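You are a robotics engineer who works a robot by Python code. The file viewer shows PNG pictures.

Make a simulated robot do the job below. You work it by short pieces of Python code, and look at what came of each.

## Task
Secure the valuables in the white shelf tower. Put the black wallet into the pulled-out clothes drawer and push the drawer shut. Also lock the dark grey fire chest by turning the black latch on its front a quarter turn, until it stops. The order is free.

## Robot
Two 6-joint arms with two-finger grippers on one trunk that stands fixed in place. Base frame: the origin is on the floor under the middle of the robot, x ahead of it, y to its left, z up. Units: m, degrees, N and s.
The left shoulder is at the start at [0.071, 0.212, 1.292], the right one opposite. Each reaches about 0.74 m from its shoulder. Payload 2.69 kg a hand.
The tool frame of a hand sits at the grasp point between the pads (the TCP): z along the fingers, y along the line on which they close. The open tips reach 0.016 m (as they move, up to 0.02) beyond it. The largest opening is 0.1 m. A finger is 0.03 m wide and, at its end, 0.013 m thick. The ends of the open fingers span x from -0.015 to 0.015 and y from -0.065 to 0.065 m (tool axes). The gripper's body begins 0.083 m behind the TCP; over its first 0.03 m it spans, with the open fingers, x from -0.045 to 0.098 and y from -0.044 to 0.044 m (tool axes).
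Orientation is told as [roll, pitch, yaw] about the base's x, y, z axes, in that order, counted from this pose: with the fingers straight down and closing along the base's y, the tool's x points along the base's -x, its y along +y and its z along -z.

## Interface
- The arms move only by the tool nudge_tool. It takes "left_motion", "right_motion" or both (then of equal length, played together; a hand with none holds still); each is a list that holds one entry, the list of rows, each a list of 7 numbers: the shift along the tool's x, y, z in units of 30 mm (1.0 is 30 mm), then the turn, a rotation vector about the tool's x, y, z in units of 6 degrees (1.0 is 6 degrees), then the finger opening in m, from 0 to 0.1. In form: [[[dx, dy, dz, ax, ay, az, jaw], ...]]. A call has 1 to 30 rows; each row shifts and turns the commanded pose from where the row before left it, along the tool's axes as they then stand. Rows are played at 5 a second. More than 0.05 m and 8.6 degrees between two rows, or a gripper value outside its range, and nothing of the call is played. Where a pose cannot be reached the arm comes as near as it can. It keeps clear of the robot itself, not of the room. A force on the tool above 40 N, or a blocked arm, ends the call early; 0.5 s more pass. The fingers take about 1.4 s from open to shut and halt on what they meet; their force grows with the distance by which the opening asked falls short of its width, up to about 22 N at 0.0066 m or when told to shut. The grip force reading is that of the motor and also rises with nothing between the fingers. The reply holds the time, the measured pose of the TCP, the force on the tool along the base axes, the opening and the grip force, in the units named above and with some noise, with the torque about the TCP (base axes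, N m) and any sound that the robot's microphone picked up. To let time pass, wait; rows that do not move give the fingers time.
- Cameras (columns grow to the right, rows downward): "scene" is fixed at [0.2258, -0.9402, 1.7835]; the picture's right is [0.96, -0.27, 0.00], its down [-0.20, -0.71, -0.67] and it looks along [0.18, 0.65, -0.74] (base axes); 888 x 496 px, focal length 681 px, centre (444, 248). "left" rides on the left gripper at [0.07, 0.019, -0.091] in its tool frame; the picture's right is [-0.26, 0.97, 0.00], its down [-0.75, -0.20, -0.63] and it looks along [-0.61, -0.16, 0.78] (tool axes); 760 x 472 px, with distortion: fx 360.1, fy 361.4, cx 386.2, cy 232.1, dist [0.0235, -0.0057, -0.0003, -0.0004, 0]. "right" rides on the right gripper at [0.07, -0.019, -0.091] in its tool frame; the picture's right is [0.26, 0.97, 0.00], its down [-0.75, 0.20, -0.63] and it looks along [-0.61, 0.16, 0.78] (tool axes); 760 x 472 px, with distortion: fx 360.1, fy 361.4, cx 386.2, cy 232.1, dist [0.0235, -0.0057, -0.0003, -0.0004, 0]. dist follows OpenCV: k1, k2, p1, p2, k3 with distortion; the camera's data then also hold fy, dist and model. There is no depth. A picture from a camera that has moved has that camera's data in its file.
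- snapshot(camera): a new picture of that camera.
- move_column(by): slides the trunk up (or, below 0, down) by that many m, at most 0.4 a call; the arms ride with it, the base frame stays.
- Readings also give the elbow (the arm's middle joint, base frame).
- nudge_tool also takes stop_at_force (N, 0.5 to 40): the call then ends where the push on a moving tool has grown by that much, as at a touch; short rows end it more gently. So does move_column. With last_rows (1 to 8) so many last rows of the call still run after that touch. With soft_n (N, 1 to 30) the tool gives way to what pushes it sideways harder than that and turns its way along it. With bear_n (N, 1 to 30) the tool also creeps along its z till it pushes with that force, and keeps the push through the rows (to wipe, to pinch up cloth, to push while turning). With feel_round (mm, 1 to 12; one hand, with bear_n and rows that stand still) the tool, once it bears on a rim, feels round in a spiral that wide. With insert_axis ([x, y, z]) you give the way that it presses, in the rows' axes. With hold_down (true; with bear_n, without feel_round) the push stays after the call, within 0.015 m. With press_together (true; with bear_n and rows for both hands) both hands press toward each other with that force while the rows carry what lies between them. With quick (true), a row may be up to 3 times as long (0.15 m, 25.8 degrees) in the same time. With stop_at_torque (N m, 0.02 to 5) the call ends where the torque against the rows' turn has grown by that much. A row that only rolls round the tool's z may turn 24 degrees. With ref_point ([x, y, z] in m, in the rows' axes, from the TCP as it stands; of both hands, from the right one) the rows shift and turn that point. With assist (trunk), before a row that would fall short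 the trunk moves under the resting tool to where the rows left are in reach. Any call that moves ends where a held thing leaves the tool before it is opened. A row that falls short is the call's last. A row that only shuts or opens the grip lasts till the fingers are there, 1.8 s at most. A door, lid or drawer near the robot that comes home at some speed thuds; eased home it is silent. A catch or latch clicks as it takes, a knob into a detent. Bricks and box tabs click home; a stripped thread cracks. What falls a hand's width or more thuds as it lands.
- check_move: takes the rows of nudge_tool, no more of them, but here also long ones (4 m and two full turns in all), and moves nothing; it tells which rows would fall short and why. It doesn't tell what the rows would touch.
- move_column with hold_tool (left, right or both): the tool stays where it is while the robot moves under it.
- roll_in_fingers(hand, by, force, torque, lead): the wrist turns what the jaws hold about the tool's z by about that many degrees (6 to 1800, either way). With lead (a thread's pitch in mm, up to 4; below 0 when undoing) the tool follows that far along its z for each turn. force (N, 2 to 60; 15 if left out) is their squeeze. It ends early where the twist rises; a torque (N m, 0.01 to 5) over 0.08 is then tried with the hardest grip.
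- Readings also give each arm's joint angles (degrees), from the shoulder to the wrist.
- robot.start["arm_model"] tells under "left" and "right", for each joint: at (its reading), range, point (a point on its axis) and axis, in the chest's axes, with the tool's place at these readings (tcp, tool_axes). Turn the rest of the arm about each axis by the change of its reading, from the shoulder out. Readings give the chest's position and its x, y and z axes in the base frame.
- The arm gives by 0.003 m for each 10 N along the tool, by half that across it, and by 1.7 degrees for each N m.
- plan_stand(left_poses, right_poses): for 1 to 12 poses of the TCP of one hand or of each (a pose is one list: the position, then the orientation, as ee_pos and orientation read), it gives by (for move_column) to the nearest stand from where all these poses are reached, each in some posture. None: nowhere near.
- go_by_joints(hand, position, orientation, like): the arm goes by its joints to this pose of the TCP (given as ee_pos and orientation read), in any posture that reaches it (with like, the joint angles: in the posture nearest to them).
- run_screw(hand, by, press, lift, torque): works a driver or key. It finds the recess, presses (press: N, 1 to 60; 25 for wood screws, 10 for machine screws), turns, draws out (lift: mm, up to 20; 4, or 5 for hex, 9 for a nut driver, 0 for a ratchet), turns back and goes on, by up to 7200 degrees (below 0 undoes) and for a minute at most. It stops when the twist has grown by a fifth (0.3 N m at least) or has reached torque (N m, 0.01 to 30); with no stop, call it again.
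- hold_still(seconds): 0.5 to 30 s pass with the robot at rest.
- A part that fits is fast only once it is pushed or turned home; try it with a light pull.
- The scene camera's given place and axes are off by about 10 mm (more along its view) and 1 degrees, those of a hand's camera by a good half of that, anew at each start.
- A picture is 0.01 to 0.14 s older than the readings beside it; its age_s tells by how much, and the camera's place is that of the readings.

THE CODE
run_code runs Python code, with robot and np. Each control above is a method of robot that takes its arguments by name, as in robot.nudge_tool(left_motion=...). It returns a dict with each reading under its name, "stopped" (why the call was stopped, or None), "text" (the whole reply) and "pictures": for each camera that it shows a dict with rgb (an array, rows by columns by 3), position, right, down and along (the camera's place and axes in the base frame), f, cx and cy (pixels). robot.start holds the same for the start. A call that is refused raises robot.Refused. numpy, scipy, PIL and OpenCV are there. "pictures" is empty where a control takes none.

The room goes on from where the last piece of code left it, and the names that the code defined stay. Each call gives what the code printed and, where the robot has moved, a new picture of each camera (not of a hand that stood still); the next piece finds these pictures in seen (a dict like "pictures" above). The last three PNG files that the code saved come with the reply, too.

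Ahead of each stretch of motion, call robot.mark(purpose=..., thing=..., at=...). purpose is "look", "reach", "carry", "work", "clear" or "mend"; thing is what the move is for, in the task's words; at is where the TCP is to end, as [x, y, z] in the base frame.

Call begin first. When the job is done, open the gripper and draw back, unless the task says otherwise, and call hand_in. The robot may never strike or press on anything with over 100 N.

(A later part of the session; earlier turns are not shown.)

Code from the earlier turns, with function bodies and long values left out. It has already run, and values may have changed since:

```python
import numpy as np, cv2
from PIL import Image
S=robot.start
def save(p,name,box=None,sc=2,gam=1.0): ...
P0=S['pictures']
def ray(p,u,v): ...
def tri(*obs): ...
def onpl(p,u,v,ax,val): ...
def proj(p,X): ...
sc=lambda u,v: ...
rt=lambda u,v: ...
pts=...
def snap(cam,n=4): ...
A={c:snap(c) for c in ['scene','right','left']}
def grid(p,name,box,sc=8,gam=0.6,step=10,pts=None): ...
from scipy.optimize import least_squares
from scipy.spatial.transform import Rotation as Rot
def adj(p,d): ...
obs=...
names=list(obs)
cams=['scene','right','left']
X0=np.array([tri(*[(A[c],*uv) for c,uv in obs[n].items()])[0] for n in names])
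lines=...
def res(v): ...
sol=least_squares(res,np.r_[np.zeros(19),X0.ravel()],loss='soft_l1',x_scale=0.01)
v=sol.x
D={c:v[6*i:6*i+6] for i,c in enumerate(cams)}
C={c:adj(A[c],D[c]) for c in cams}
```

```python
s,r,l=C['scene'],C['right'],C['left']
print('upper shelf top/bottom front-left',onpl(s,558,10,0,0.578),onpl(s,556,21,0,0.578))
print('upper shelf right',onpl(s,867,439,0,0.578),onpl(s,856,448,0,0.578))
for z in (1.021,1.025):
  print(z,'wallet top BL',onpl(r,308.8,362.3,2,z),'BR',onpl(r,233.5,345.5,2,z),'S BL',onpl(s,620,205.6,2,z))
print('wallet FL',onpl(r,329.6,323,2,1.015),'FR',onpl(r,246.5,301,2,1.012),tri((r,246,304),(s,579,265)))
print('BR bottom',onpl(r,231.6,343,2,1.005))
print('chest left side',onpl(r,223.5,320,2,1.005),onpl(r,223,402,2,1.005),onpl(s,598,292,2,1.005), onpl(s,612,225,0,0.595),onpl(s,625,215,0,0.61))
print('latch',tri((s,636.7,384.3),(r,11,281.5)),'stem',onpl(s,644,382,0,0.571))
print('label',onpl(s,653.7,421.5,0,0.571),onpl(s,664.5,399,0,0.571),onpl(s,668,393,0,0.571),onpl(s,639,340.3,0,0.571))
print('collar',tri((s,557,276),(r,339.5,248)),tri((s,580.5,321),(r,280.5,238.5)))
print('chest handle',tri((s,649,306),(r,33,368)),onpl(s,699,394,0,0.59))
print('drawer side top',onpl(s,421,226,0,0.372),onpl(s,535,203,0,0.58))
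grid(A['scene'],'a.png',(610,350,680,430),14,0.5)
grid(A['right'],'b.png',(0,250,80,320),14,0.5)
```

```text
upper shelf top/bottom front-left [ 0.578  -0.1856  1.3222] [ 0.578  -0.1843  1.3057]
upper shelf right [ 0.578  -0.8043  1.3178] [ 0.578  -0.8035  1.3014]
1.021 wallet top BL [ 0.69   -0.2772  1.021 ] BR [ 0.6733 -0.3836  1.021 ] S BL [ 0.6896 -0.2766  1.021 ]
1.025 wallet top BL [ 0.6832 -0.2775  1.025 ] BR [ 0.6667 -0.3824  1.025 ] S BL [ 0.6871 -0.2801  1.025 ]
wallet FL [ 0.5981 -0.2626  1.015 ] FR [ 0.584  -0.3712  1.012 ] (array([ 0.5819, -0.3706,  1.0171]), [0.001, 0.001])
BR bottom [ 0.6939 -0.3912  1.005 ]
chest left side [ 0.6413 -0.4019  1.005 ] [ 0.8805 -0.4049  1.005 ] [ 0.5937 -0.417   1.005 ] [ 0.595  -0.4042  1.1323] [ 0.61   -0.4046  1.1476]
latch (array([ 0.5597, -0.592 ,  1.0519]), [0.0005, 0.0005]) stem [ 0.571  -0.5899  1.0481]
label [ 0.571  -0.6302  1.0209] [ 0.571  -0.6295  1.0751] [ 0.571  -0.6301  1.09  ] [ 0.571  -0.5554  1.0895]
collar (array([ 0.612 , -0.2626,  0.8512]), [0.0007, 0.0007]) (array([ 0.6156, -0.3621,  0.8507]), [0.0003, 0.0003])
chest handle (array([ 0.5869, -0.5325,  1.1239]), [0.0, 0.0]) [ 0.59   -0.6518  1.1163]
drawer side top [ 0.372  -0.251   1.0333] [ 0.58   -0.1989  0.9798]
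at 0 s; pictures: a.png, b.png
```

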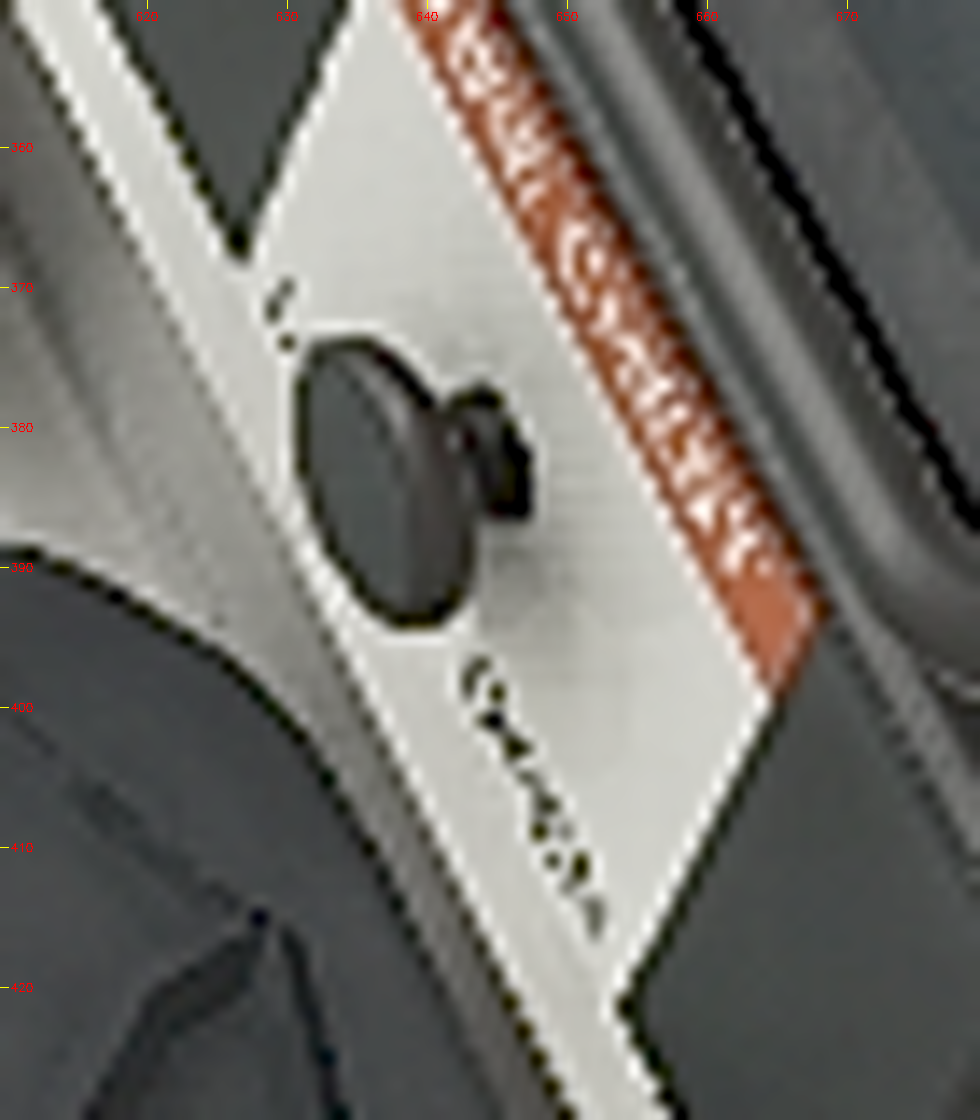

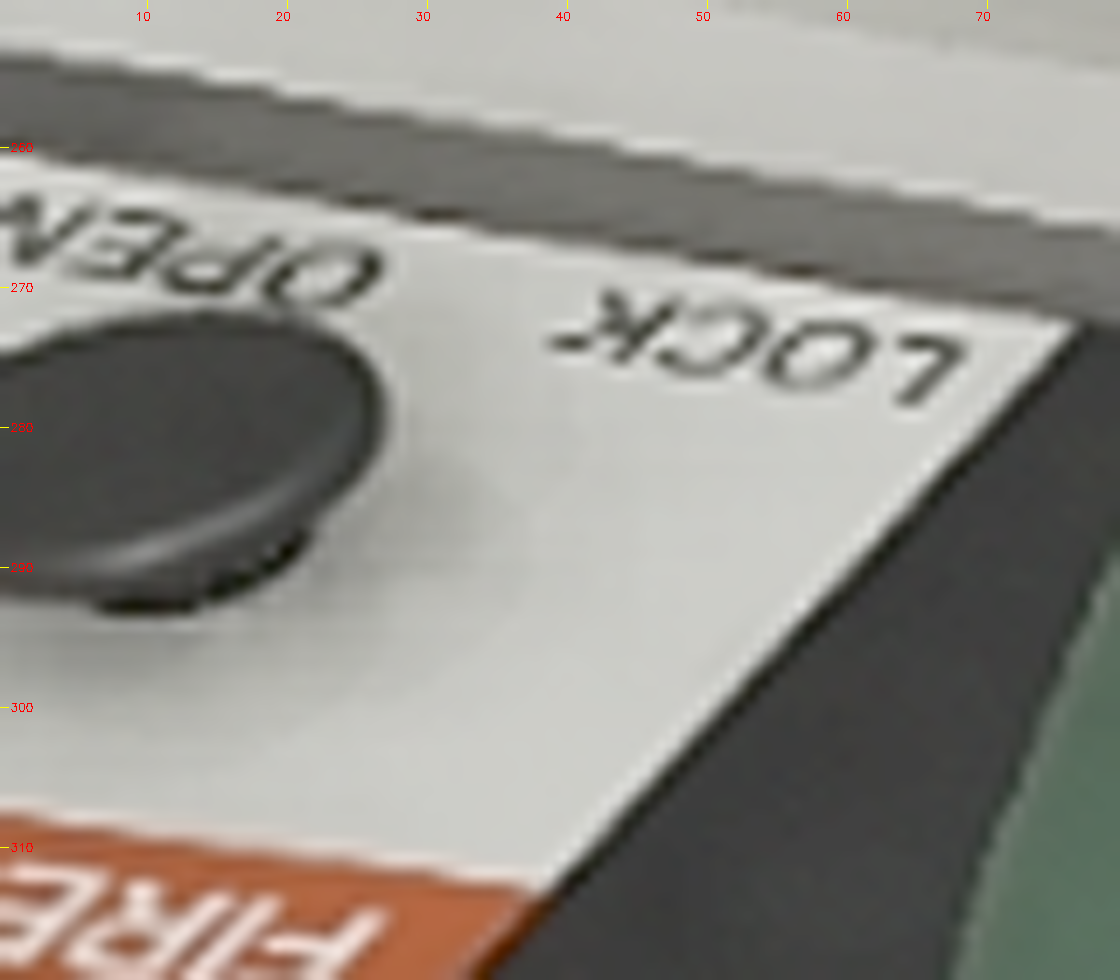

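```python
AM=S['arm_model']['right']
def fk(q,zc=1.292,M=AM):
    R=np.eye(3);t=np.zeros(3);P=[]
    for i in range(7):
        p=np.array(M['point'][i]);a=np.array(M['axis'][i]);P.append(R@p+t)
        if np.linalg.norm(a)>0:
            Ri=Rot.from_rotvec(a/np.linalg.norm(a)*np.radians(q[i]-M['at'][i])).as_matrix()
            t=R@(p-Ri@p)+t;R=R@Ri
    off=np.array([0,0,zc])
    return R@np.array(M['tcp'])+t+off,R@np.array(M['tool_axes']).T,np.array(P)+off
R0=np.diag([-1.,1,-1])
def Rof(o): return Rot.from_euler('xyz',o,degrees=True).as_matrix()@R0
def oof(R): return Rot.from_matrix(R@R0.T).as_euler('xyz',degrees=True)
idx=[0,1,3,4,5,6]
lo=np.array(AM['range'])[idx,0];hi=np.array(AM['range'])[idx,1]
def ik(p,R,zc,q0):
    def f(x):
        q=np.zeros(7);q[idx]=x;a,b,_=fk(q,zc)
        return np.r_[(a-p)*100,Rot.from_matrix(b@R.T).as_rotvec()*20]
    s=least_squares(f,np.clip(np.array(q0)[idx],lo+.01,hi-.01),bounds=(lo,hi));q=np.zeros(7);q[idx]=s.x
    return q,np.linalg.norm(s.fun)
np.set_printoptions(precision=3,suppress=True,linewidth=170)
q0=S['right_joint angles']
def path(poses,zc,q,n=8,show=True):
    for (p1,R1),(p2,R2) in zip(poses[:-1],poses[1:]):
        rv=Rot.from_matrix(R2@R1.T).as_rotvec();em=0
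        for t in np.linspace(0,1,n+1)[1:]:
            q,e=ik(np.array(p1)*(1-t)+np.array(p2)*t,Rot.from_rotvec(rv*t).as_matrix()@R1,zc,q);em=max(e,em)
        P=fk(q,zc)[2]
        if show: print(np.array(p2),q.round(0),'err',round(em,2),'elbow',P[3],'wrist',P[5])
    return q
Rg=Rof([0,0,-98.5])
for dz in (0,-0.1,-0.15,-0.2,-0.25):
    print(dz)
    zc=1.292+dz
    path([(np.array(S['right_ee_pos'])+[0,0,dz],Rof([0,0,0])),([0.5,-0.32,1.055],Rg),([0.636,-0.324,1.05],Rg),([0.636,-0.324,1.023],Rg),([0.475,-0.335,1.04],Rg),([0.475,-0.335,0.87],Rg)],zc,q0)
grid(A['scene'],'a.png',(220,0,440,220),5,0.6,pts=[fk(q0)[0],*fk(q0)[2]])
C['scene']['rgb']=A['scene']['rgb']
grid(C['scene'],'a.png',(20,0,440,220),4,0.6,step=20,pts=[S['right_ee_pos'],*fk(q0)[2],fk(q0)[2][5]+[0,0,0.04],P0['right']['position']])
```

```text
0
[ 0.5   -0.32   1.055] [ -51.  147.    0.  105.    4.   18. -124.] err 9.87 elbow [ 0.216 -0.393  1.454] wrist [ 0.382 -0.386  1.277]
[ 0.636 -0.324  1.05 ] [ -51.  147.    0.  100.   22.   18. -142.] err 19.42 elbow [ 0.215 -0.393  1.455] wrist [ 0.403 -0.414  1.298]
[ 0.636 -0.324  1.023] [ -52.  147.    0.  101.   25.   17. -145.] err 20.38 elbow [ 0.217 -0.394  1.451] wrist [ 0.4   -0.416  1.287]
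[ 0.475 -0.335  1.04 ] [ -54.  147.    0.  104.    1.   18. -123.] err 18.75 elbow [ 0.22  -0.396  1.447] wrist [ 0.378 -0.39   1.262]
[ 0.475 -0.335  0.87 ] [ -66.  147.    0.  110.   25.    9. -151.] err 17.4 elbow [ 0.232 -0.405  1.416] wrist [ 0.347 -0.413  1.198]
-0.1
[ 0.5   -0.32   1.055] [ -38.  147.    0.   96.  -13.   38. -104.] err 8.09 elbow [ 0.194 -0.384  1.383] wrist [ 0.402 -0.379  1.259]
[ 0.636 -0.324  1.05 ] [ -44.  147.    0.   93.   11.   26. -128.] err 17.08 elbow [ 0.204 -0.388  1.372] wrist [ 0.417 -0.409  1.252]
[ 0.636 -0.324  1.023] [ -46.  147.    0.   95.   15.   23. -132.] err 17.52 elbow [ 0.207 -0.389  1.367] wrist [ 0.413 -0.409  1.235]
[ 0.475 -0.335  1.04 ] [ -40.  147.    0.   96.  -16.   39. -102.] err 15.98 elbow [ 0.197 -0.386  1.379] wrist [ 0.4   -0.381  1.247]
[ 0.475 -0.335  0.87 ] [ -60.  147.    0.  110.   17.    9. -141.] err 11.05 elbow [ 0.226 -0.4    1.332] wrist [ 0.361 -0.397  1.127]
-0.15
[ 0.5   -0.32   1.055] [ -32.  147.    0.   92.  -16.   47. -100.] err 7.8 elbow [ 0.181 -0.381  1.345] wrist [ 0.405 -0.376  1.253]
[ 0.636 -0.324  1.05 ] [ -40.  147.    0.   89.    6.   33. -122.] err 16.6 elbow [ 0.197 -0.385  1.33 ] wrist [ 0.421 -0.408  1.235]
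[ 0.636 -0.324  1.023] [ -42.  147.    0.   91.    9.   29. -125.] err 16.81 elbow [ 0.201 -0.387  1.325] wrist [ 0.419 -0.408  1.217]
[ 0.475 -0.335  1.04 ] [-33. 147.   0.  92. -19.  48. -98.] err 15.32 elbow [ 0.184 -0.381  1.343] wrist [ 0.404 -0.378  1.243]
[ 0.475 -0.335  0.87 ] [ -56.  147.    0.  107.    8.   14. -130.] err 8.87 elbow [ 0.222 -0.397  1.292] wrist [ 0.371 -0.391  1.098]
-0.2
[ 0.5   -0.32   1.055] [-27. 147.   0.  87. -17.  55. -98.] err 7.92 elbow [ 0.168 -0.378  1.305] wrist [ 0.403 -0.376  1.247]
[ 0.636 -0.324  1.05 ] [ -36.  147.    0.   84.    3.   39. -117.] err 16.51 elbow [ 0.189 -0.383  1.288] wrist [ 0.422 -0.409  1.221]
[ 0.636 -0.324  1.023] [ -38.  147.    0.   87.    5.   35. -119.] err 16.51 elbow [ 0.193 -0.384  1.284] wrist [ 0.422 -0.408  1.202]
[ 0.475 -0.335  1.04 ] [-28. 147.   0.  87. -21.  57. -96.] err 15.08 elbow [ 0.171 -0.378  1.303] wrist [ 0.403 -0.377  1.238]
[ 0.475 -0.335  0.87 ] [ -50.  147.    0.  101.   -7.   24. -114.] err 7.45 elbow [ 0.214 -0.393  1.257] wrist [ 0.386 -0.387  1.086]
-0.25
[ 0.5   -0.32   1.055] [-22. 147.   0.  83. -17.  63. -97.] err 8.42 elbow [ 0.157 -0.375  1.262] wrist [ 0.397 -0.379  1.239]
[ 0.636 -0.324  1.05 ] [ -32.  147.    0.   80.    1.   45. -113.] err 16.79 elbow [ 0.181 -0.381  1.246] wrist [ 0.419 -0.409  1.207]
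[ 0.636 -0.324  1.023] [ -34.  147.    0.   82.    2.   42. -115.] err 16.76 elbow [ 0.185 -0.382  1.242] wrist [ 0.421 -0.409  1.188]
[ 0.475 -0.335  1.04 ] [-23. 147.   0.  83. -21.  65. -96.] err 15.21 elbow [ 0.159 -0.376  1.261] wrist [ 0.398 -0.379  1.232]
[ 0.475 -0.335  0.87 ] [ -43.  147.    0.   97.  -15.   35. -105.] err 6.5 elbow [ 0.202 -0.387  1.223] wrist [ 0.397 -0.383  1.079]
at 0 s; pictures: a.png
```

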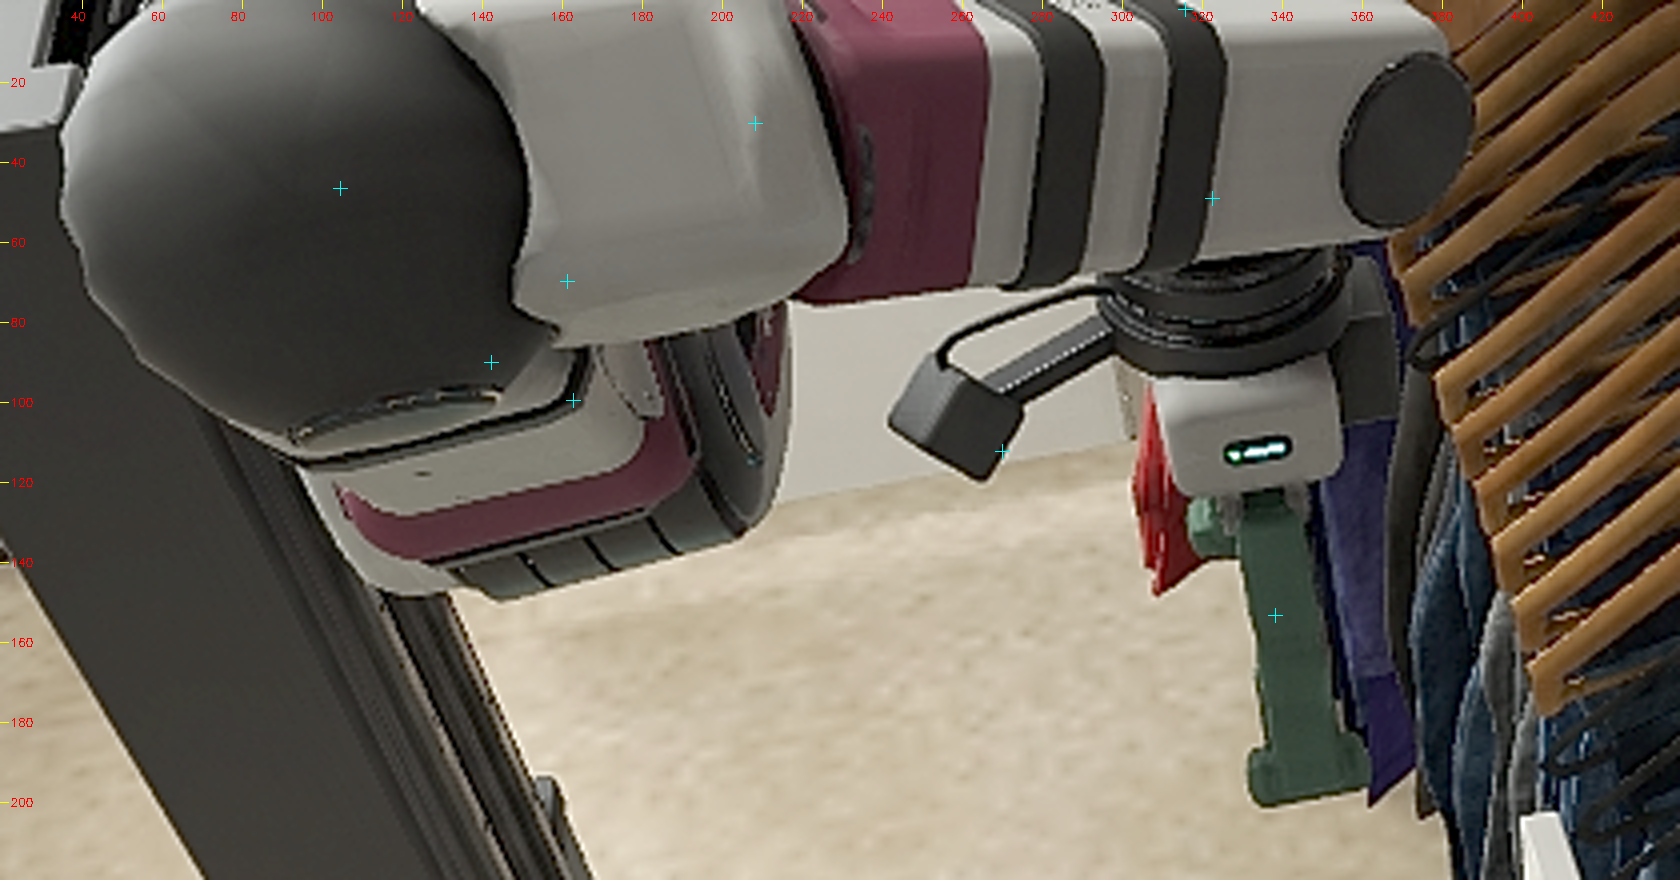

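```python
rng=np.random.default_rng(0)
def allik(p,R,zc,n=30):
    out=[]
    for i in range(n):
        q=np.zeros(7);q[idx]=rng.uniform(lo,hi);q,e=ik(np.array(p),R,zc,q)
        if e<0.05 and not any(np.abs(q-o).max()<2 for o in out): out.append(q)
    return out
Rh=Rof([0,-90,0]);print(Rh)
for dz in (0.05,0,-0.1,-0.2,-0.3):
    print('dz',dz)
    for nm,p,R in [('grasp',[0.636,-0.324,1.023],Rg),('place',[0.475,-0.335,0.87],Rg),('latch',[0.549,-0.592,1.05],Rh),('push',[0.33,-0.49,0.95],Rof([0,-60,0]))]:
        for q in allik(p,R,1.292+dz,14):
            P=fk(q,1.292+dz)[2];print(' ',nm,q.round(0),P[3],P[4],P[5])
print(robot.plan_stand(right_poses=[[0.636,-0.324,1.023,0,0,-98.5],[0.475,-0.335,0.87,0,0,-98.5]])['text'])
```

```text
[[-0.  0.  1.]
 [ 0.  1.  0.]
 [-1.  0. -0.]]
dz 0.05
  place [ 29.  15.   0.  59.  15. -87.  99.] [ 0.241 -0.272  1.113] [ 0.315 -0.279  1.083] [ 0.475 -0.335  1.075]
  place [  30.   28.    0.   47. -153.   80.  -93.] [ 0.243 -0.333  1.14 ] [ 0.309 -0.36   1.103] [ 0.475 -0.335  1.075]
  push [-33.  46.   0. 102.  52.  -7.  -8.] [-0.053 -0.41   1.168] [ 0.009 -0.431  1.121] [ 0.152 -0.49   1.052]
dz 0
  place [  28.   32.    0.   60. -150.   91.  -89.] [ 0.236 -0.349  1.094] [ 0.309 -0.372  1.072] [ 0.475 -0.335  1.075]
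  place [  27.   17.    0.   73.   17. -100.  102.] [ 0.235 -0.282  1.062] [ 0.314 -0.286  1.048] [ 0.475 -0.335  1.075]
  latch [ 24.  46.   0.  21. -15.  48.  54.] [ 0.207 -0.407  1.124] [ 0.237 -0.462  1.075] [ 0.344 -0.592  1.05 ]
  latch [  21.   58.    0.   36.  159.  -40. -107.] [ 0.179 -0.449  1.164] [ 0.221 -0.511  1.134] [ 0.344 -0.592  1.05 ]
  push [-38.  52.   0. 107.  24.  -5.  25.] [-0.065 -0.427  1.149] [-0.004 -0.445  1.1  ] [ 0.152 -0.49   1.052]
  push [ -36.   73.    0.   97. -163.   -5. -127.] [-0.015 -0.482  1.227] [ 0.041 -0.513  1.179] [ 0.152 -0.49   1.052]
  push [-38.  74.   0. 108. 153.   6. -83.] [-0.018 -0.482  1.23 ] [ 0.044 -0.5    1.183] [ 0.152 -0.49   1.052]
  push [-36.  51.   0.  95. -25.   7.  73.] [-0.061 -0.426  1.144] [-0.01  -0.455  1.09 ] [ 0.152 -0.49   1.052]
dz -0.1
  place [  32.   39.    0.   75. -143.  108.  -82.] [ 0.244 -0.374  1.022] [ 0.323 -0.391  1.025] [ 0.475 -0.335  1.075]
  latch [ 12.  57.   0.  53. -17.  28.  71.] [ 0.148 -0.45   1.046] [ 0.203 -0.503  1.02 ] [ 0.344 -0.592  1.05 ]
  latch [ 10.  71.   0.  66. 154. -20. -84.] [ 0.131 -0.483  1.109] [ 0.193 -0.532  1.101] [ 0.344 -0.592  1.05 ]
dz -0.2
  latch [  8.  84.   0.  80. 132. -10. -48.] [ 0.115 -0.497  1.068] [ 0.186 -0.534  1.074] [ 0.344 -0.592  1.05 ]
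  latch [ 12.  70.   0.  62. -25.  23.  92.] [ 0.137 -0.479  1.001] [ 0.197 -0.532  0.991] [ 0.344 -0.592  1.05 ]
dz -0.3
  latch [ 12.  93.   0.  83. 106. -12. -14.] [ 0.116 -0.497  1.014] [ 0.188 -0.529  1.031] [ 0.344 -0.592  1.05 ]
  latch [ 20.  80.   0.  58. -40.  28. 115.] [ 0.147 -0.49   0.96 ] [ 0.203 -0.547  0.967] [ 0.344 -0.592  1.05 ]
by: None
at 0 s; pictures: scene
```

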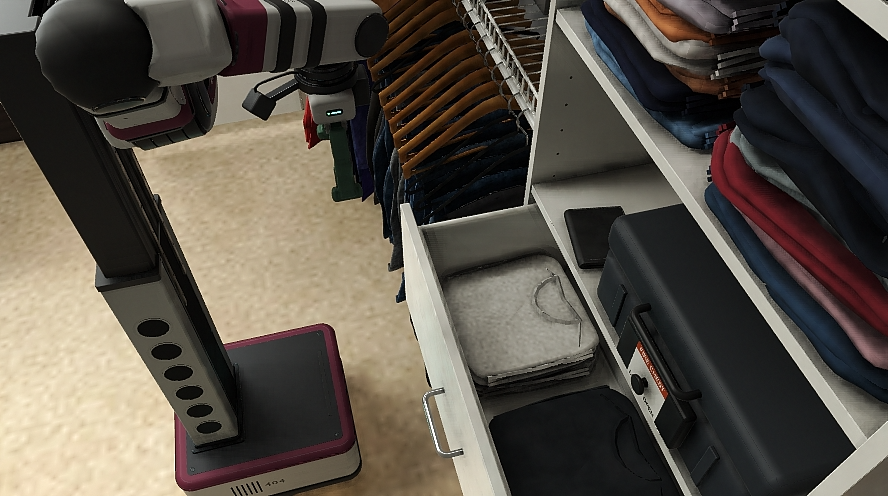

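```python
def tool_cam(p,pos,ori):
    R=Rof(ori);q=dict(p);q['position']=R.T@(np.array(p['position'])-pos)
    for k in('right','down','along'):q[k]=R.T@np.array(p[k])
    return q
tc=tool_cam(C['right'],np.array(S['right_ee_pos']),S['right_orientation'])
print(tc['position'])
pts=[[x,y,z] for x in(0.015,-0.015) for y in(-0.05,0.05) for z in(0.016,0,-0.016)]
grid(tc,'a.png',(120,80,280,290),5,0.6,pts=pts);grid(tc,'b.png',(480,170,640,350),6,0.6,pts=pts)
def Rgr(th,yaw=-8.5):
    return Rot.from_euler('z',yaw,degrees=True).as_matrix()@Rot.from_euler('y',-th,degrees=True).as_matrix()@Rof([0,0,-90])
print(Rgr(10),oof(Rgr(10)))
for qs in ([45,25,0,60,-150,95,-90],[45,15,0,70,15,-95,100]):
    q,e=ik(np.array([0.52,-0.31,1.09]),Rgr(15),1.292,qs);print('pre',q.round(0),e)
    for t in np.linspace(0,1,9):
        a,b,P=fk(np.array(q0)*(1-t)+q*t);print('   ',a,b[:,2],P[3],P[5])
    q=path([([0.52,-0.31,1.09],Rgr(15)),([0.606,-0.32,1.05],Rgr(10)),([0.606,-0.32,1.028],Rgr(10)),([0.57,-0.32,1.028],Rgr(10)),([0.6,-0.324,1.014],Rgr(10)),([0.59,-0.324,1.045],Rgr(10)),([0.475,-0.335,1.04],Rgr(8)),([0.475,-0.335,0.87],Rgr(3))],1.292,q)
```

```text
[ 0.07  -0.02  -0.092]
[[ 0.148  0.974  0.172]
 [ 0.989 -0.146 -0.026]
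 [-0.     0.174 -0.985]] [ 10.    0.  -98.5]
pre [  42.   42.    0.   87. -140.  113.  -73.] 2.3826850351849657e-14
    [ 0.262 -0.276  1.219] [ 0.  0. -1.] [ 0.086 -0.423  1.489] [ 0.262 -0.276  1.424]
    [ 0.299 -0.306  1.22 ] [ 0.139 -0.001 -0.99 ] [ 0.088 -0.457  1.446] [ 0.27  -0.306  1.423]
    [ 0.336 -0.334  1.216] [ 0.258 -0.007 -0.966] [ 0.098 -0.48   1.398] [ 0.283 -0.333  1.414]
    [ 0.373 -0.358  1.207] [ 0.346 -0.017 -0.938] [ 0.116 -0.493  1.348] [ 0.302 -0.355  1.399]
    [ 0.409 -0.375  1.192] [ 0.398 -0.03  -0.917] [ 0.142 -0.493  1.299] [ 0.328 -0.369  1.38 ]
    [ 0.443 -0.381  1.17 ] [ 0.414 -0.04  -0.91 ] [ 0.174 -0.482  1.255] [ 0.359 -0.372  1.357]
    [ 0.474 -0.373  1.144] [ 0.393 -0.044 -0.919] [ 0.209 -0.458  1.217] [ 0.394 -0.363  1.332]
    [ 0.501 -0.349  1.116] [ 0.339 -0.042 -0.94 ] [ 0.244 -0.424  1.186] [ 0.431 -0.34   1.309]
    [ 0.52 -0.31  1.09] [ 0.256 -0.038 -0.966] [ 0.277 -0.379  1.165] [ 0.468 -0.302  1.288]
[ 0.606 -0.32   1.05 ] [  58.   34.    0.   44. -153.   96.  -90.] err 0.0 elbow [ 0.334 -0.326  1.209] wrist [ 0.571 -0.315  1.252]
[ 0.606 -0.32   1.028] [  57.   33.    0.   42. -154.   93.  -90.] err 0.0 elbow [ 0.332 -0.324  1.201] wrist [ 0.571 -0.315  1.23 ]
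[ 0.57  -0.32   1.028] [  48.   35.    0.   61. -150.  101.  -85.] err 0.0 elbow [ 0.304 -0.345  1.168] wrist [ 0.535 -0.315  1.23 ]
[ 0.6   -0.324  1.014] [  54.   33.    0.   44. -153.   92.  -90.] err 0.0 elbow [ 0.326 -0.328  1.19 ] wrist [ 0.565 -0.319  1.216]
[ 0.59  -0.324  1.045] [  54.   35.    0.   52. -151.   99.  -88.] err 0.0 elbow [ 0.321 -0.338  1.192] wrist [ 0.555 -0.319  1.247]
[ 0.475 -0.335  1.04 ] [  33.   45.    0.   88. -135.  112.  -74.] err 0.0 elbow [ 0.24  -0.4    1.145] wrist [ 0.447 -0.331  1.243]
[ 0.475 -0.335  0.87 ] [  26.   32.    0.   64. -150.   90.  -87.] err 0.0 elbow [ 0.225 -0.352  1.088] wrist [ 0.464 -0.333  1.075]
pre [  35.   30.    0.  105.   35. -115.  118.] 3.424968021321662
    [ 0.262 -0.276  1.219] [ 0.  0. -1.] [ 0.086 -0.423  1.489] [ 0.262 -0.276  1.424]
    [ 0.34  -0.198  1.272] [ 0.337  0.518 -0.786] [ 0.09  -0.461  1.439] [ 0.271 -0.304  1.434]
    [ 0.407 -0.184  1.375] [ 0.61   0.739 -0.286] [ 0.101 -0.485  1.382] [ 0.282 -0.335  1.434]
    [ 0.46  -0.247  1.465] [0.791 0.578 0.198] [ 0.121 -0.496  1.323] [ 0.298 -0.365  1.424]
    [ 0.504 -0.354  1.485] [0.901 0.173 0.398] [ 0.147 -0.491  1.266] [ 0.32  -0.39   1.403]
    [ 0.543 -0.446  1.419] [ 0.952 -0.211  0.223] [ 0.177 -0.471  1.213] [ 0.348 -0.403  1.373]
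    [ 0.569 -0.472  1.296] [ 0.913 -0.353 -0.205] [ 0.209 -0.437  1.168] [ 0.382 -0.399  1.338]
    [ 0.568 -0.42   1.167] [ 0.724 -0.215 -0.656] [ 0.24  -0.39   1.133] [ 0.42  -0.376  1.301]
    [ 0.53  -0.321  1.078] [ 0.361  0.049 -0.931] [ 0.266 -0.333  1.11 ] [ 0.455 -0.331  1.268]
[ 0.606 -0.32   1.05 ] [  57.   21.    0.   57.   19. -104.  103.] err 2.94 elbow [ 0.341 -0.269  1.178] wrist [ 0.571 -0.315  1.252]
[ 0.606 -0.32   1.028] [  55.   20.    0.   55.   18. -101.  102.] err 0.0 elbow [ 0.337 -0.267  1.17 ] wrist [ 0.571 -0.315  1.23 ]
[ 0.57  -0.32   1.028] [  47.   21.    0.   74.   20. -110.  106.] err 0.0 elbow [ 0.311 -0.281  1.134] wrist [ 0.535 -0.315  1.23 ]
[ 0.6   -0.324  1.014] [  53.   20.    0.   57.   18. -100.  102.] err 0.0 elbow [ 0.331 -0.27   1.159] wrist [ 0.565 -0.319  1.216]
[ 0.59  -0.324  1.045] [  52.   22.    0.   66.   20. -108.  104.] err 0.0 elbow [ 0.329 -0.278  1.159] wrist [ 0.555 -0.319  1.247]
[ 0.475 -0.335  1.04 ] [  25.   35.    0.  110.   43. -115.  120.] err 3.05 elbow [ 0.221 -0.366  1.095] wrist [ 0.429 -0.361  1.23 ]
[ 0.475 -0.335  0.87 ] [ 25.  17.   0.  76.  16. -98. 102.] err 2.47 elbow [ 0.225 -0.283  1.055] wrist [ 0.464 -0.333  1.075]
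at 0 s; pictures: a.png, b.png
```

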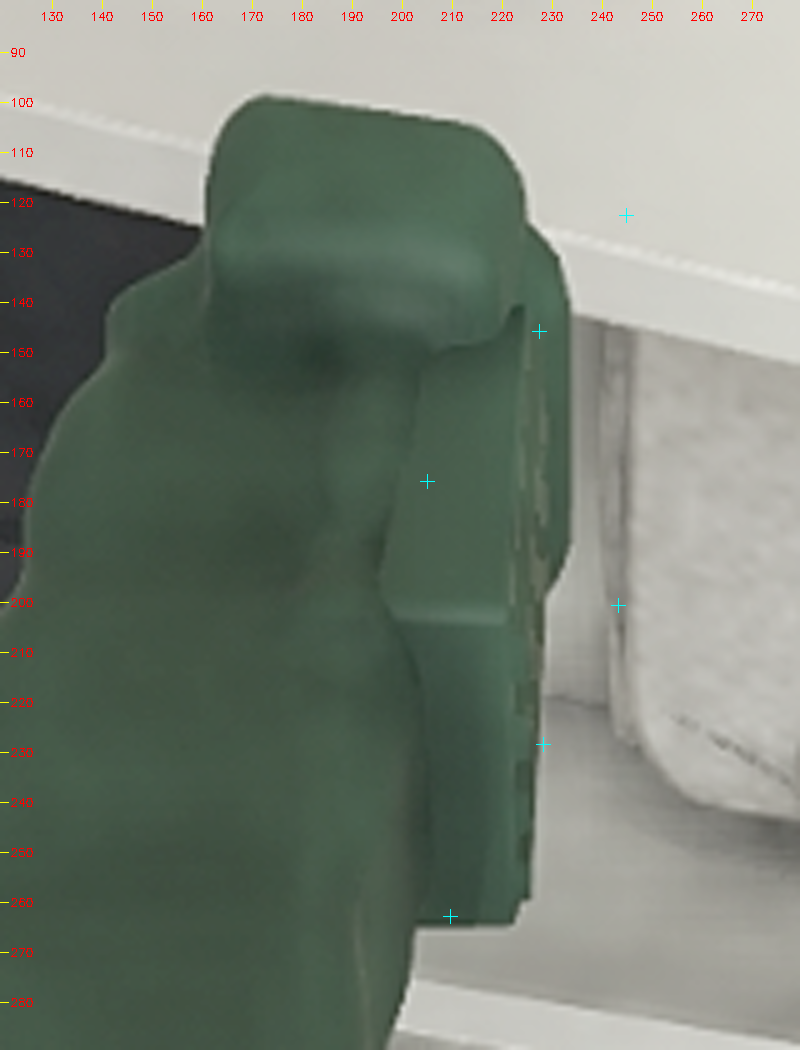

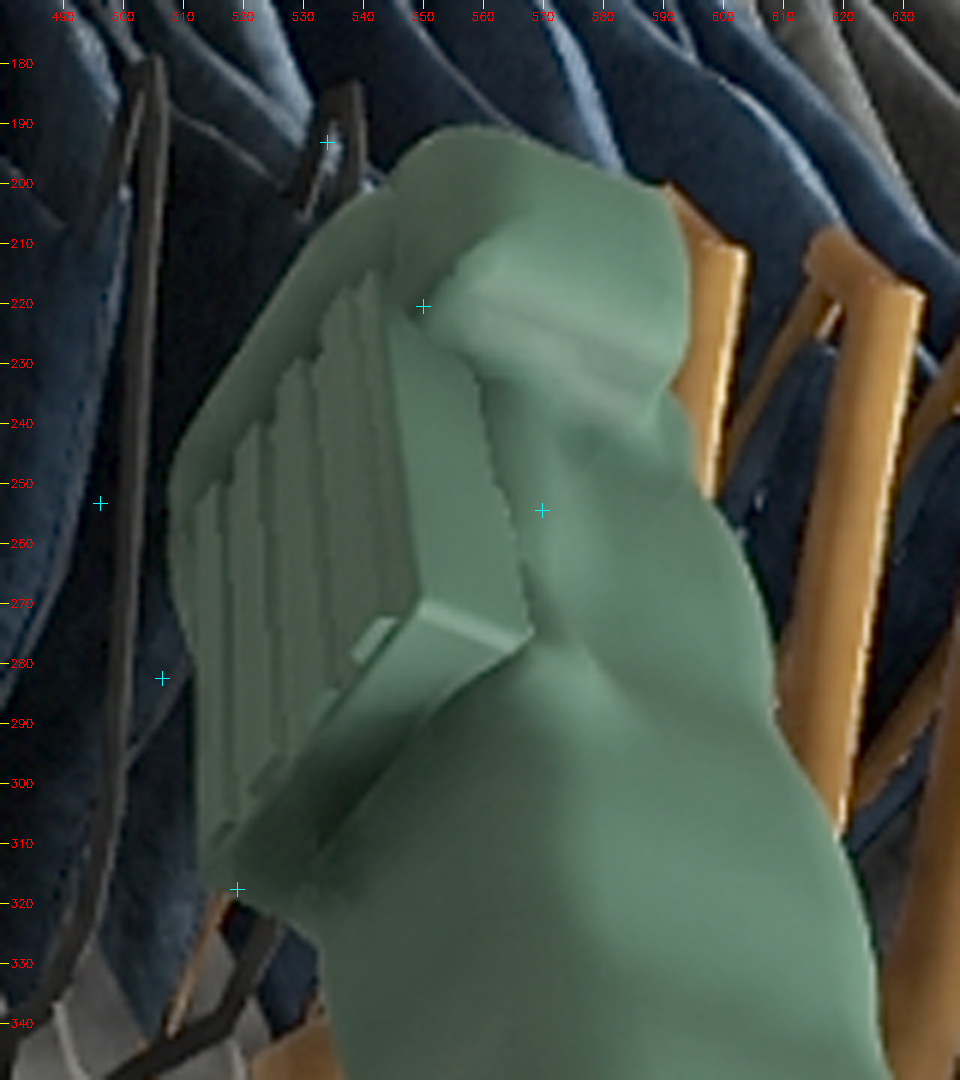

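```python
def mirror(a,b):
    f=lambda x:np.r_[proj(tc,x*[1,-1,1])-a,proj(tc,x)-b]
    s=least_squares(f,[0.01,0.05,0]);return (s.x*1000).round(1),s.fun.round(1)
print('pad rear +x',mirror((221,202),(550,270)))
print('pad rear -x',mirror((223,264),(513,316)))
print('pad front +x',mirror((224,141),(544,222)))
print('tip outer +x',mirror((165,101),(593,204)))
print('tip inner +x',mirror((219,108),(551,193)))
for th in (15,20,25):
  for p in ([0.52,-0.31,1.09],[0.54,-0.315,1.075],[0.55,-0.315,1.065]):
    q,e=ik(np.array(p),Rgr(th),1.292,[45,25,0,60,-150,95,-90]);print(th,p,q.round(0),round(e,2))
```

```text
pad rear +x (array([ 10.1,  45.6, -18.5]), array([-0. ,  0.1,  0. , -0.2]))
pad rear -x (array([-12.1,  45.5, -18.3]), array([-0. ,  0.2,  0. , -0.2]))
pad front +x (array([10.6, 53.7,  7.9]), array([-0.7,  2.9,  0.8, -3.4]))
tip outer +x (array([16.6, 71.9, 14.5]), array([ 0.2, -0.9, -0.3,  1.1]))
tip inner +x (array([14.3, 59.7, 22. ]), array([-0.3,  1.2,  0.4, -1.5]))
15 [0.52, -0.31, 1.09] [  42.   42.    0.   87. -140.  113.  -73.] 0.0
15 [0.54, -0.315, 1.075] [  43.   40.    0.   80. -143.  109.  -77.] 0.0
15 [0.55, -0.315, 1.065] [  44.   39.    0.   77. -145.  107.  -78.] 0.0
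20 [0.52, -0.31, 1.09] [  39.   43.    0.   92. -139.  109.  -70.] 0.0
20 [0.54, -0.315, 1.075] [  40.   41.    0.   86. -143.  105.  -74.] 0.0
20 [0.55, -0.315, 1.065] [  40.   40.    0.   82. -145.  103.  -76.] 0.0
25 [0.52, -0.31, 1.09] [  36.   44.    0.   97. -140.  106.  -68.] 0.0
25 [0.54, -0.315, 1.075] [  37.   42.    0.   91. -143.  102.  -72.] 0.0
25 [0.55, -0.315, 1.065] [  37.   41.    0.   87. -145.  100.  -74.] 0.0
at 0 s; pictures: none, as the robot has not moved
```

```python
pp=np.array([0.535,-0.312,1.08]);Rp=Rgr(14)
q,e=ik(pp,Rp,1.292,[45,25,0,60,-150,95,-90]);print(q,e)
robot.mark(purpose='reach',thing='black wallet',at=pp.tolist())
st=robot.go_by_joints(hand='right',position=pp.tolist(),orientation=oof(Rp).tolist(),like=q.tolist())
print(st['text'])
```

```text
[  43.547   40.483    0.      80.821 -142.684  111.02   -75.816] 1.1472967584039847e-11
t: 3.2
left_ee_pos: [0.2704, 0.2871, 1.2066]
left_orientation: [0.0, -0.1, -0.1]
left_wrist_force: [-0.3, 0.1, -0.1]
left_moment: [-0.03, -0.02, -0.02]
left_width: 0.0999
left_finger_force: 0.0
left_joint angles: [2.3, 130.7, 0.0, 127.2, -54.4, 68.7, -149.9]
left_elbow: [0.0925, 0.4292, 1.484]
right_ee_pos: [0.5357, -0.312, 1.0786]
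right_orientation: [14.2, -0.2, -98.5]
right_wrist_force: [-0.5, -0.2, 0.1]
right_moment: [0.0, -0.06, -0.02]
right_width: 0.1002
right_finger_force: 0.1
right_joint angles: [43.1, 40.3, 0.0, 80.9, -143.0, 110.6, -75.8]
right_elbow: [0.2852, -0.3698, 1.1668]
trunk travel left (down, up): [-0.85, 0.09]
chest position: [0.0006, 0.0004, 1.2947]
chest axes: [[1.0, 0.0001, -0.0002], [-0.0001, 1.0, -0.0001], [0.0002, 0.0001, 1.0]]
at 3 s; pictures: scene, right
```

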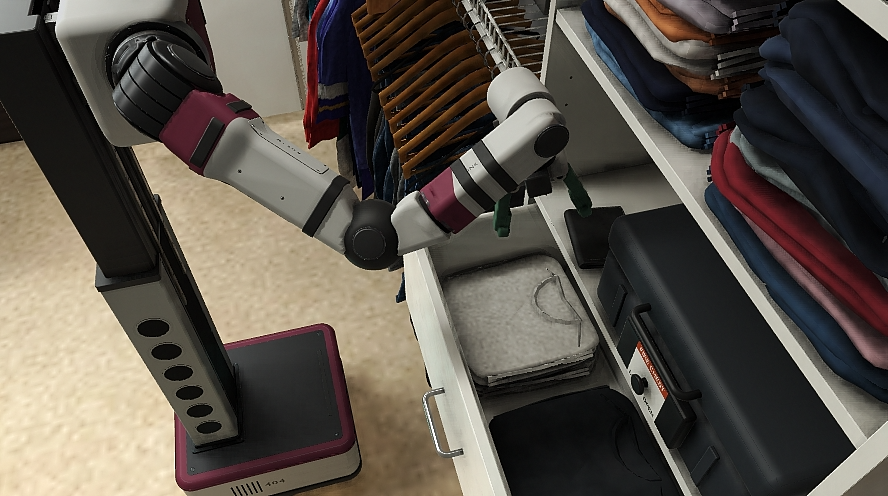

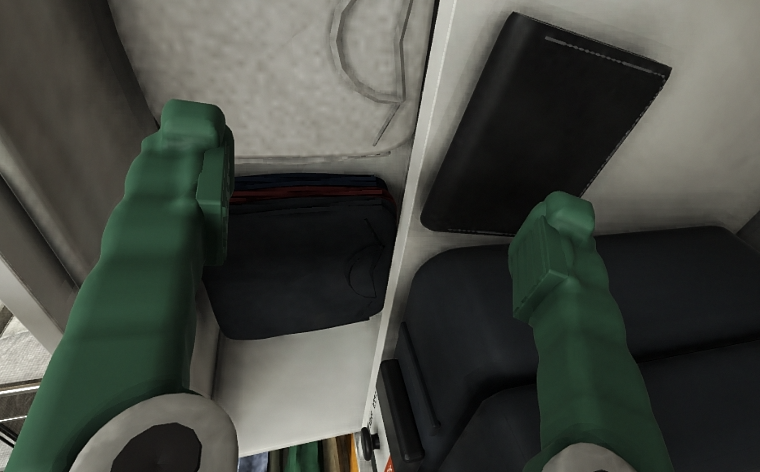

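```python
B={c:snap(c) for c in ['scene','right']}
rb=adj(B['right'],D['right'])
W=[[0.690,-0.277,1.021],[0.673,-0.384,1.021],[0.598,-0.263,1.015],[0.583,-0.371,1.015],[0.578,-0.3,1.005],[0.578,-0.35,1.005],[0.578,-0.35,0.989],[0.612,-0.2626,0.851],[0.6156,-0.362,0.851]]
grid(rb,'a.png',(390,0,700,260),4,0.5,step=20,pts=W)
grid(rb,'b.png',(330,380,430,472),10,0.5,pts=[[0.5597,-0.592,1.052],[0.571,-0.554,1.0206],[0.571,-0.5546,1.0763],[0.571,-0.63,1.021]])
```

```text
at 3 s; pictures: a.png, b.png
```

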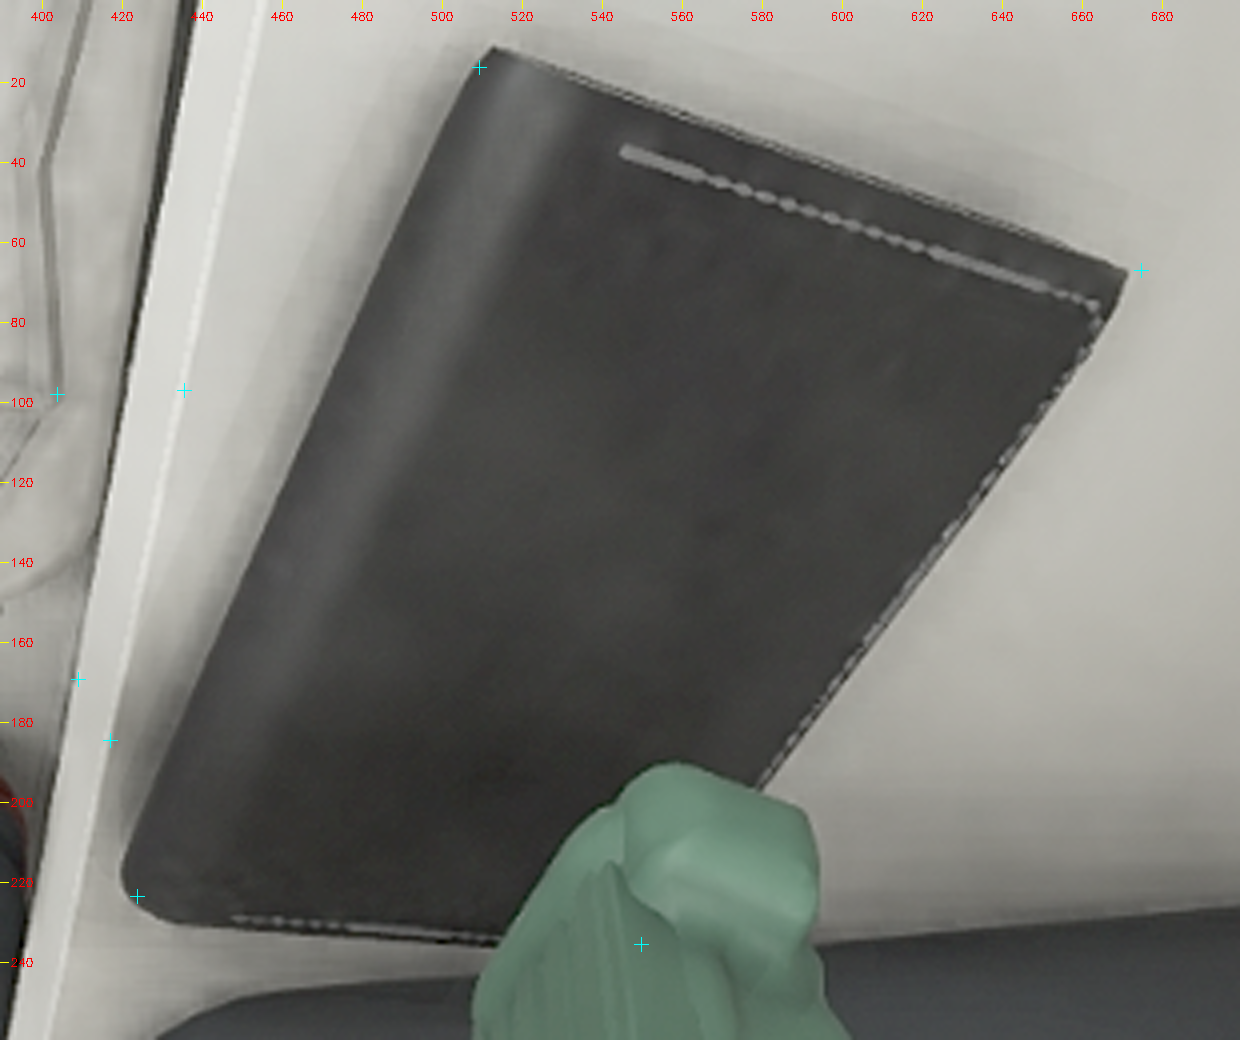

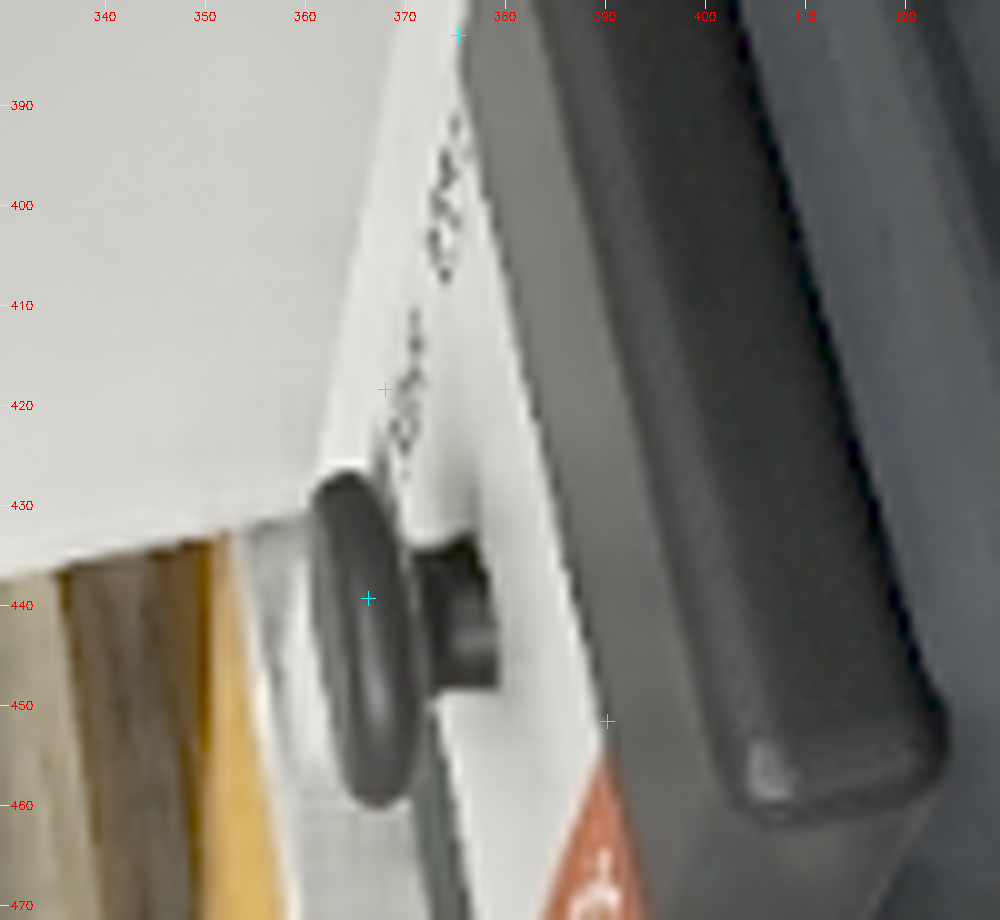

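```python
A['r2']=B['right']
obs['wBL']['r2']=(671.3,67);obs['lab1']['r2']=(390,455);obs['lab0']['r2']=(375.5,385)
obs['col1']={'scene':(557,276),'right':(339.5,248),'r2':(405,100)}
obs['st1']={'right':(323,333),'r2':(545,37)}
obs['st2']={'right':(245,313.5),'r2':(447.5,228.5)}
lines+= [('r2',(453.7,0),1,'sh'),('r2',(401.5,260),1,'sh'),('r2',(438.5,0),1,'shb'),('r2',(391.5,260),1,'shb')]
names=list(obs)
X0=np.array([tri(*[(A[c],*uv) for c,uv in obs[n].items()])[0] for n in names])
def res(v):
    C={c:adj(A[c],v[6*i:6*i+6]) for i,c in enumerate(cams)};yaw=v[18];X=dict(zip(names,v[19:].reshape(-1,3)))
    for c in A:
        if c not in C: C[c]=adj(A[c],v[6:12])
    ax=Rot.from_euler('z',yaw).as_matrix().T
    r=[]
    for n in names:
        for c,uv in obs[n].items(): r+=list((proj(C[c],X[n])-uv)/(1 if n[0] not in 'wc' else 1.5))
    for i,c in enumerate(cams):
        s=1 if c=='scene' else .6
        r+=list(v[6*i:6*i+3]/(0.007*s))+list(v[6*i+3:6*i+6]/np.radians(0.7*s))
    for c,uv,k,n in lines:
        if uv==(700,496):continue
        o,d=ray(C[c],*uv);nn=np.cross(d,ax[k]);nn/=np.linalg.norm(nn);r.append((X[n]-o)@nn/0.001)
    for a,b in [('dro','drb'),('h1','h2'),('h2','h3'),('lab0','lab1'),('sh','shb')]: r+=list((X[a]-X[b])[:2]/0.001)
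    r+=list((ax@(X['hfL']-X['hfR']))[[0,2]]/0.001);r.append(ax[0]@(X['hfL']-X['dro'])/0.002)
    r+=list((ax@(X['dro']-X['dri']))[1:]/0.001)
    return np.array(r)
def solve():
    global v,D,C,names
    names=list(obs)
    X0=np.array([tri(*[(A[c],*uv) for c,uv in obs[n].items()])[0] for n in names])
    v=least_squares(res,np.r_[np.zeros(19),X0.ravel()],loss='soft_l1',x_scale=0.01).x
    for i,c in enumerate(cams): print(c,v[6*i:6*i+3]*1000,np.degrees(v[6*i+3:6*i+6]).round(2))
    print('yaw',np.degrees(v[18]),np.abs(res(v)).max())
    for n,x in zip(names,v[19:].reshape(-1,3)): print(n,(x*1000).round(1))
    D={c:v[6*i:6*i+6] for i,c in enumerate(cams)}
    C={c:adj(A[c],D.get(c,D['right'])) for c in A}
solve()
rb=C['r2']
for z in (1.019,1.022):
    print(z,[(onpl(rb,u,w,2,z)*1000).round(1) for u,w in[(671.3,67),(660,88),(579.5,197),(514,236),(530,17)]])
print([(onpl(rb,u,w,2,1.014)*1000).round(1) for u,w in[(507,18),(420.5,214)]])
```

```text
scene [-8.74   2.185 -0.862] [-1.04 -0.04 -0.63]
right [1.035 1.106 0.563] [ 0.    0.05 -0.14]
left [0.044 1.427 1.127] [-0.05  0.12  0.01]
yaw -0.08465378628732134 30.60346554343721
dro [ 356.9 -167.5 1001. ]
dri [ 371.3 -167.2 1001.2]
drb [ 356.9 -167.9  745.8]
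sh [ 577.7 -182.8 1004.3]
shb [ 577.3 -182.5  988.1]
h1 [ 614.8 -182.  1015.1]
h2 [ 615.  -182.1 1063.3]
h3 [ 615.  -182.1 1112. ]
hfL [ 356.2 -442.4  872.5]
hfR [ 356.3 -543.6  872.5]
lab1 [ 570.2 -555.4 1076.9]
lab0 [ 570.4 -555.1 1020.8]
wBL [ 689.2 -277.8 1019.1]
wFL [ 601.5 -263.  1014. ]
col1 [ 585.  -328.3  936.1]
st1 [ 614.6 -268.8 1018.7]
st2 [ 595.4 -370.7 1020.8]
1.019 [array([ 689.1, -277.7, 1019. ]), array([ 690.1, -287.6, 1019. ]), array([ 679.8, -353.9, 1019. ]), array([ 645.6, -382.9, 1019. ]), array([ 604.3, -262.2, 1019. ])]
1.022 [array([ 685.4, -276.9, 1022. ]), array([ 686.4, -286.6, 1022. ]), array([ 676.2, -351.5, 1022. ]), array([ 642.8, -380. , 1022. ]), array([ 602.3, -261.7, 1022. ])]
[array([ 597.3, -264. , 1014. ]), array([ 579.4, -364. , 1014. ])]
at 3 s; pictures: none, as the robot has not moved
```

```python
obs['col1']={'scene':(580.5,321),'right':(280.5,238.5),'r2':(405,100)}
solve()
rb=C['r2']
for z in (1.019,1.022):
    print(z,[(onpl(rb,u,w,2,z)*1000).round(1) for u,w in[(671.3,67),(660,88),(579.5,197),(514,236),(530,17)]])
print([(onpl(rb,u,w,2,1.013)*1000).round(1) for u,w in[(507,18),(420.5,214)]])
```

```text
scene [-8.028  1.692  0.234] [-1.03 -0.08 -0.64]
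right [1.279 1.418 0.687] [-0.02  0.06 -0.15]
left [-0.085  1.659  1.157] [-0.07  0.1  -0.  ]
yaw -0.06585254145497485 1.4654986769066611
dro [ 357.  -167.3 1001.7]
dri [ 371.3 -167.  1001.9]
drb [ 357.1 -167.7  746.9]
sh [ 577.6 -182.4 1005. ]
shb [ 577.3 -182.1  988.8]
h1 [ 614.5 -181.8 1015.9]
h2 [ 614.6 -181.9 1064. ]
h3 [ 614.7 -181.9 1112.6]
hfL [ 356.4 -441.7  873.3]
hfR [ 356.6 -542.8  873.3]
lab1 [ 570.2 -554.7 1077.5]
lab0 [ 570.4 -554.3 1021.6]
wBL [ 688.3 -277.9 1020.3]
wFL [ 601.2 -262.6 1014.8]
col1 [ 615.8 -363.5  851. ]
st1 [ 614.  -268.9 1020. ]
st2 [ 595.1 -370.2 1021.9]
1.019 [array([ 689.7, -278.1, 1019. ]), array([ 690.6, -288. , 1019. ]), array([ 680.3, -354.4, 1019. ]), array([ 646.1, -383.6, 1019. ]), array([ 604.7, -262.6, 1019. ])]
1.022 [array([ 685.9, -277.3, 1022. ]), array([ 686.9, -287. , 1022. ]), array([ 676.8, -352. , 1022. ]), array([ 643.3, -380.6, 1022. ]), array([ 602.7, -262.1, 1022. ])]
[array([ 598.3, -264.6, 1013. ]), array([ 580.2, -365.4, 1013. ])]
at 3 s; pictures: none, as the robot has not moved
```

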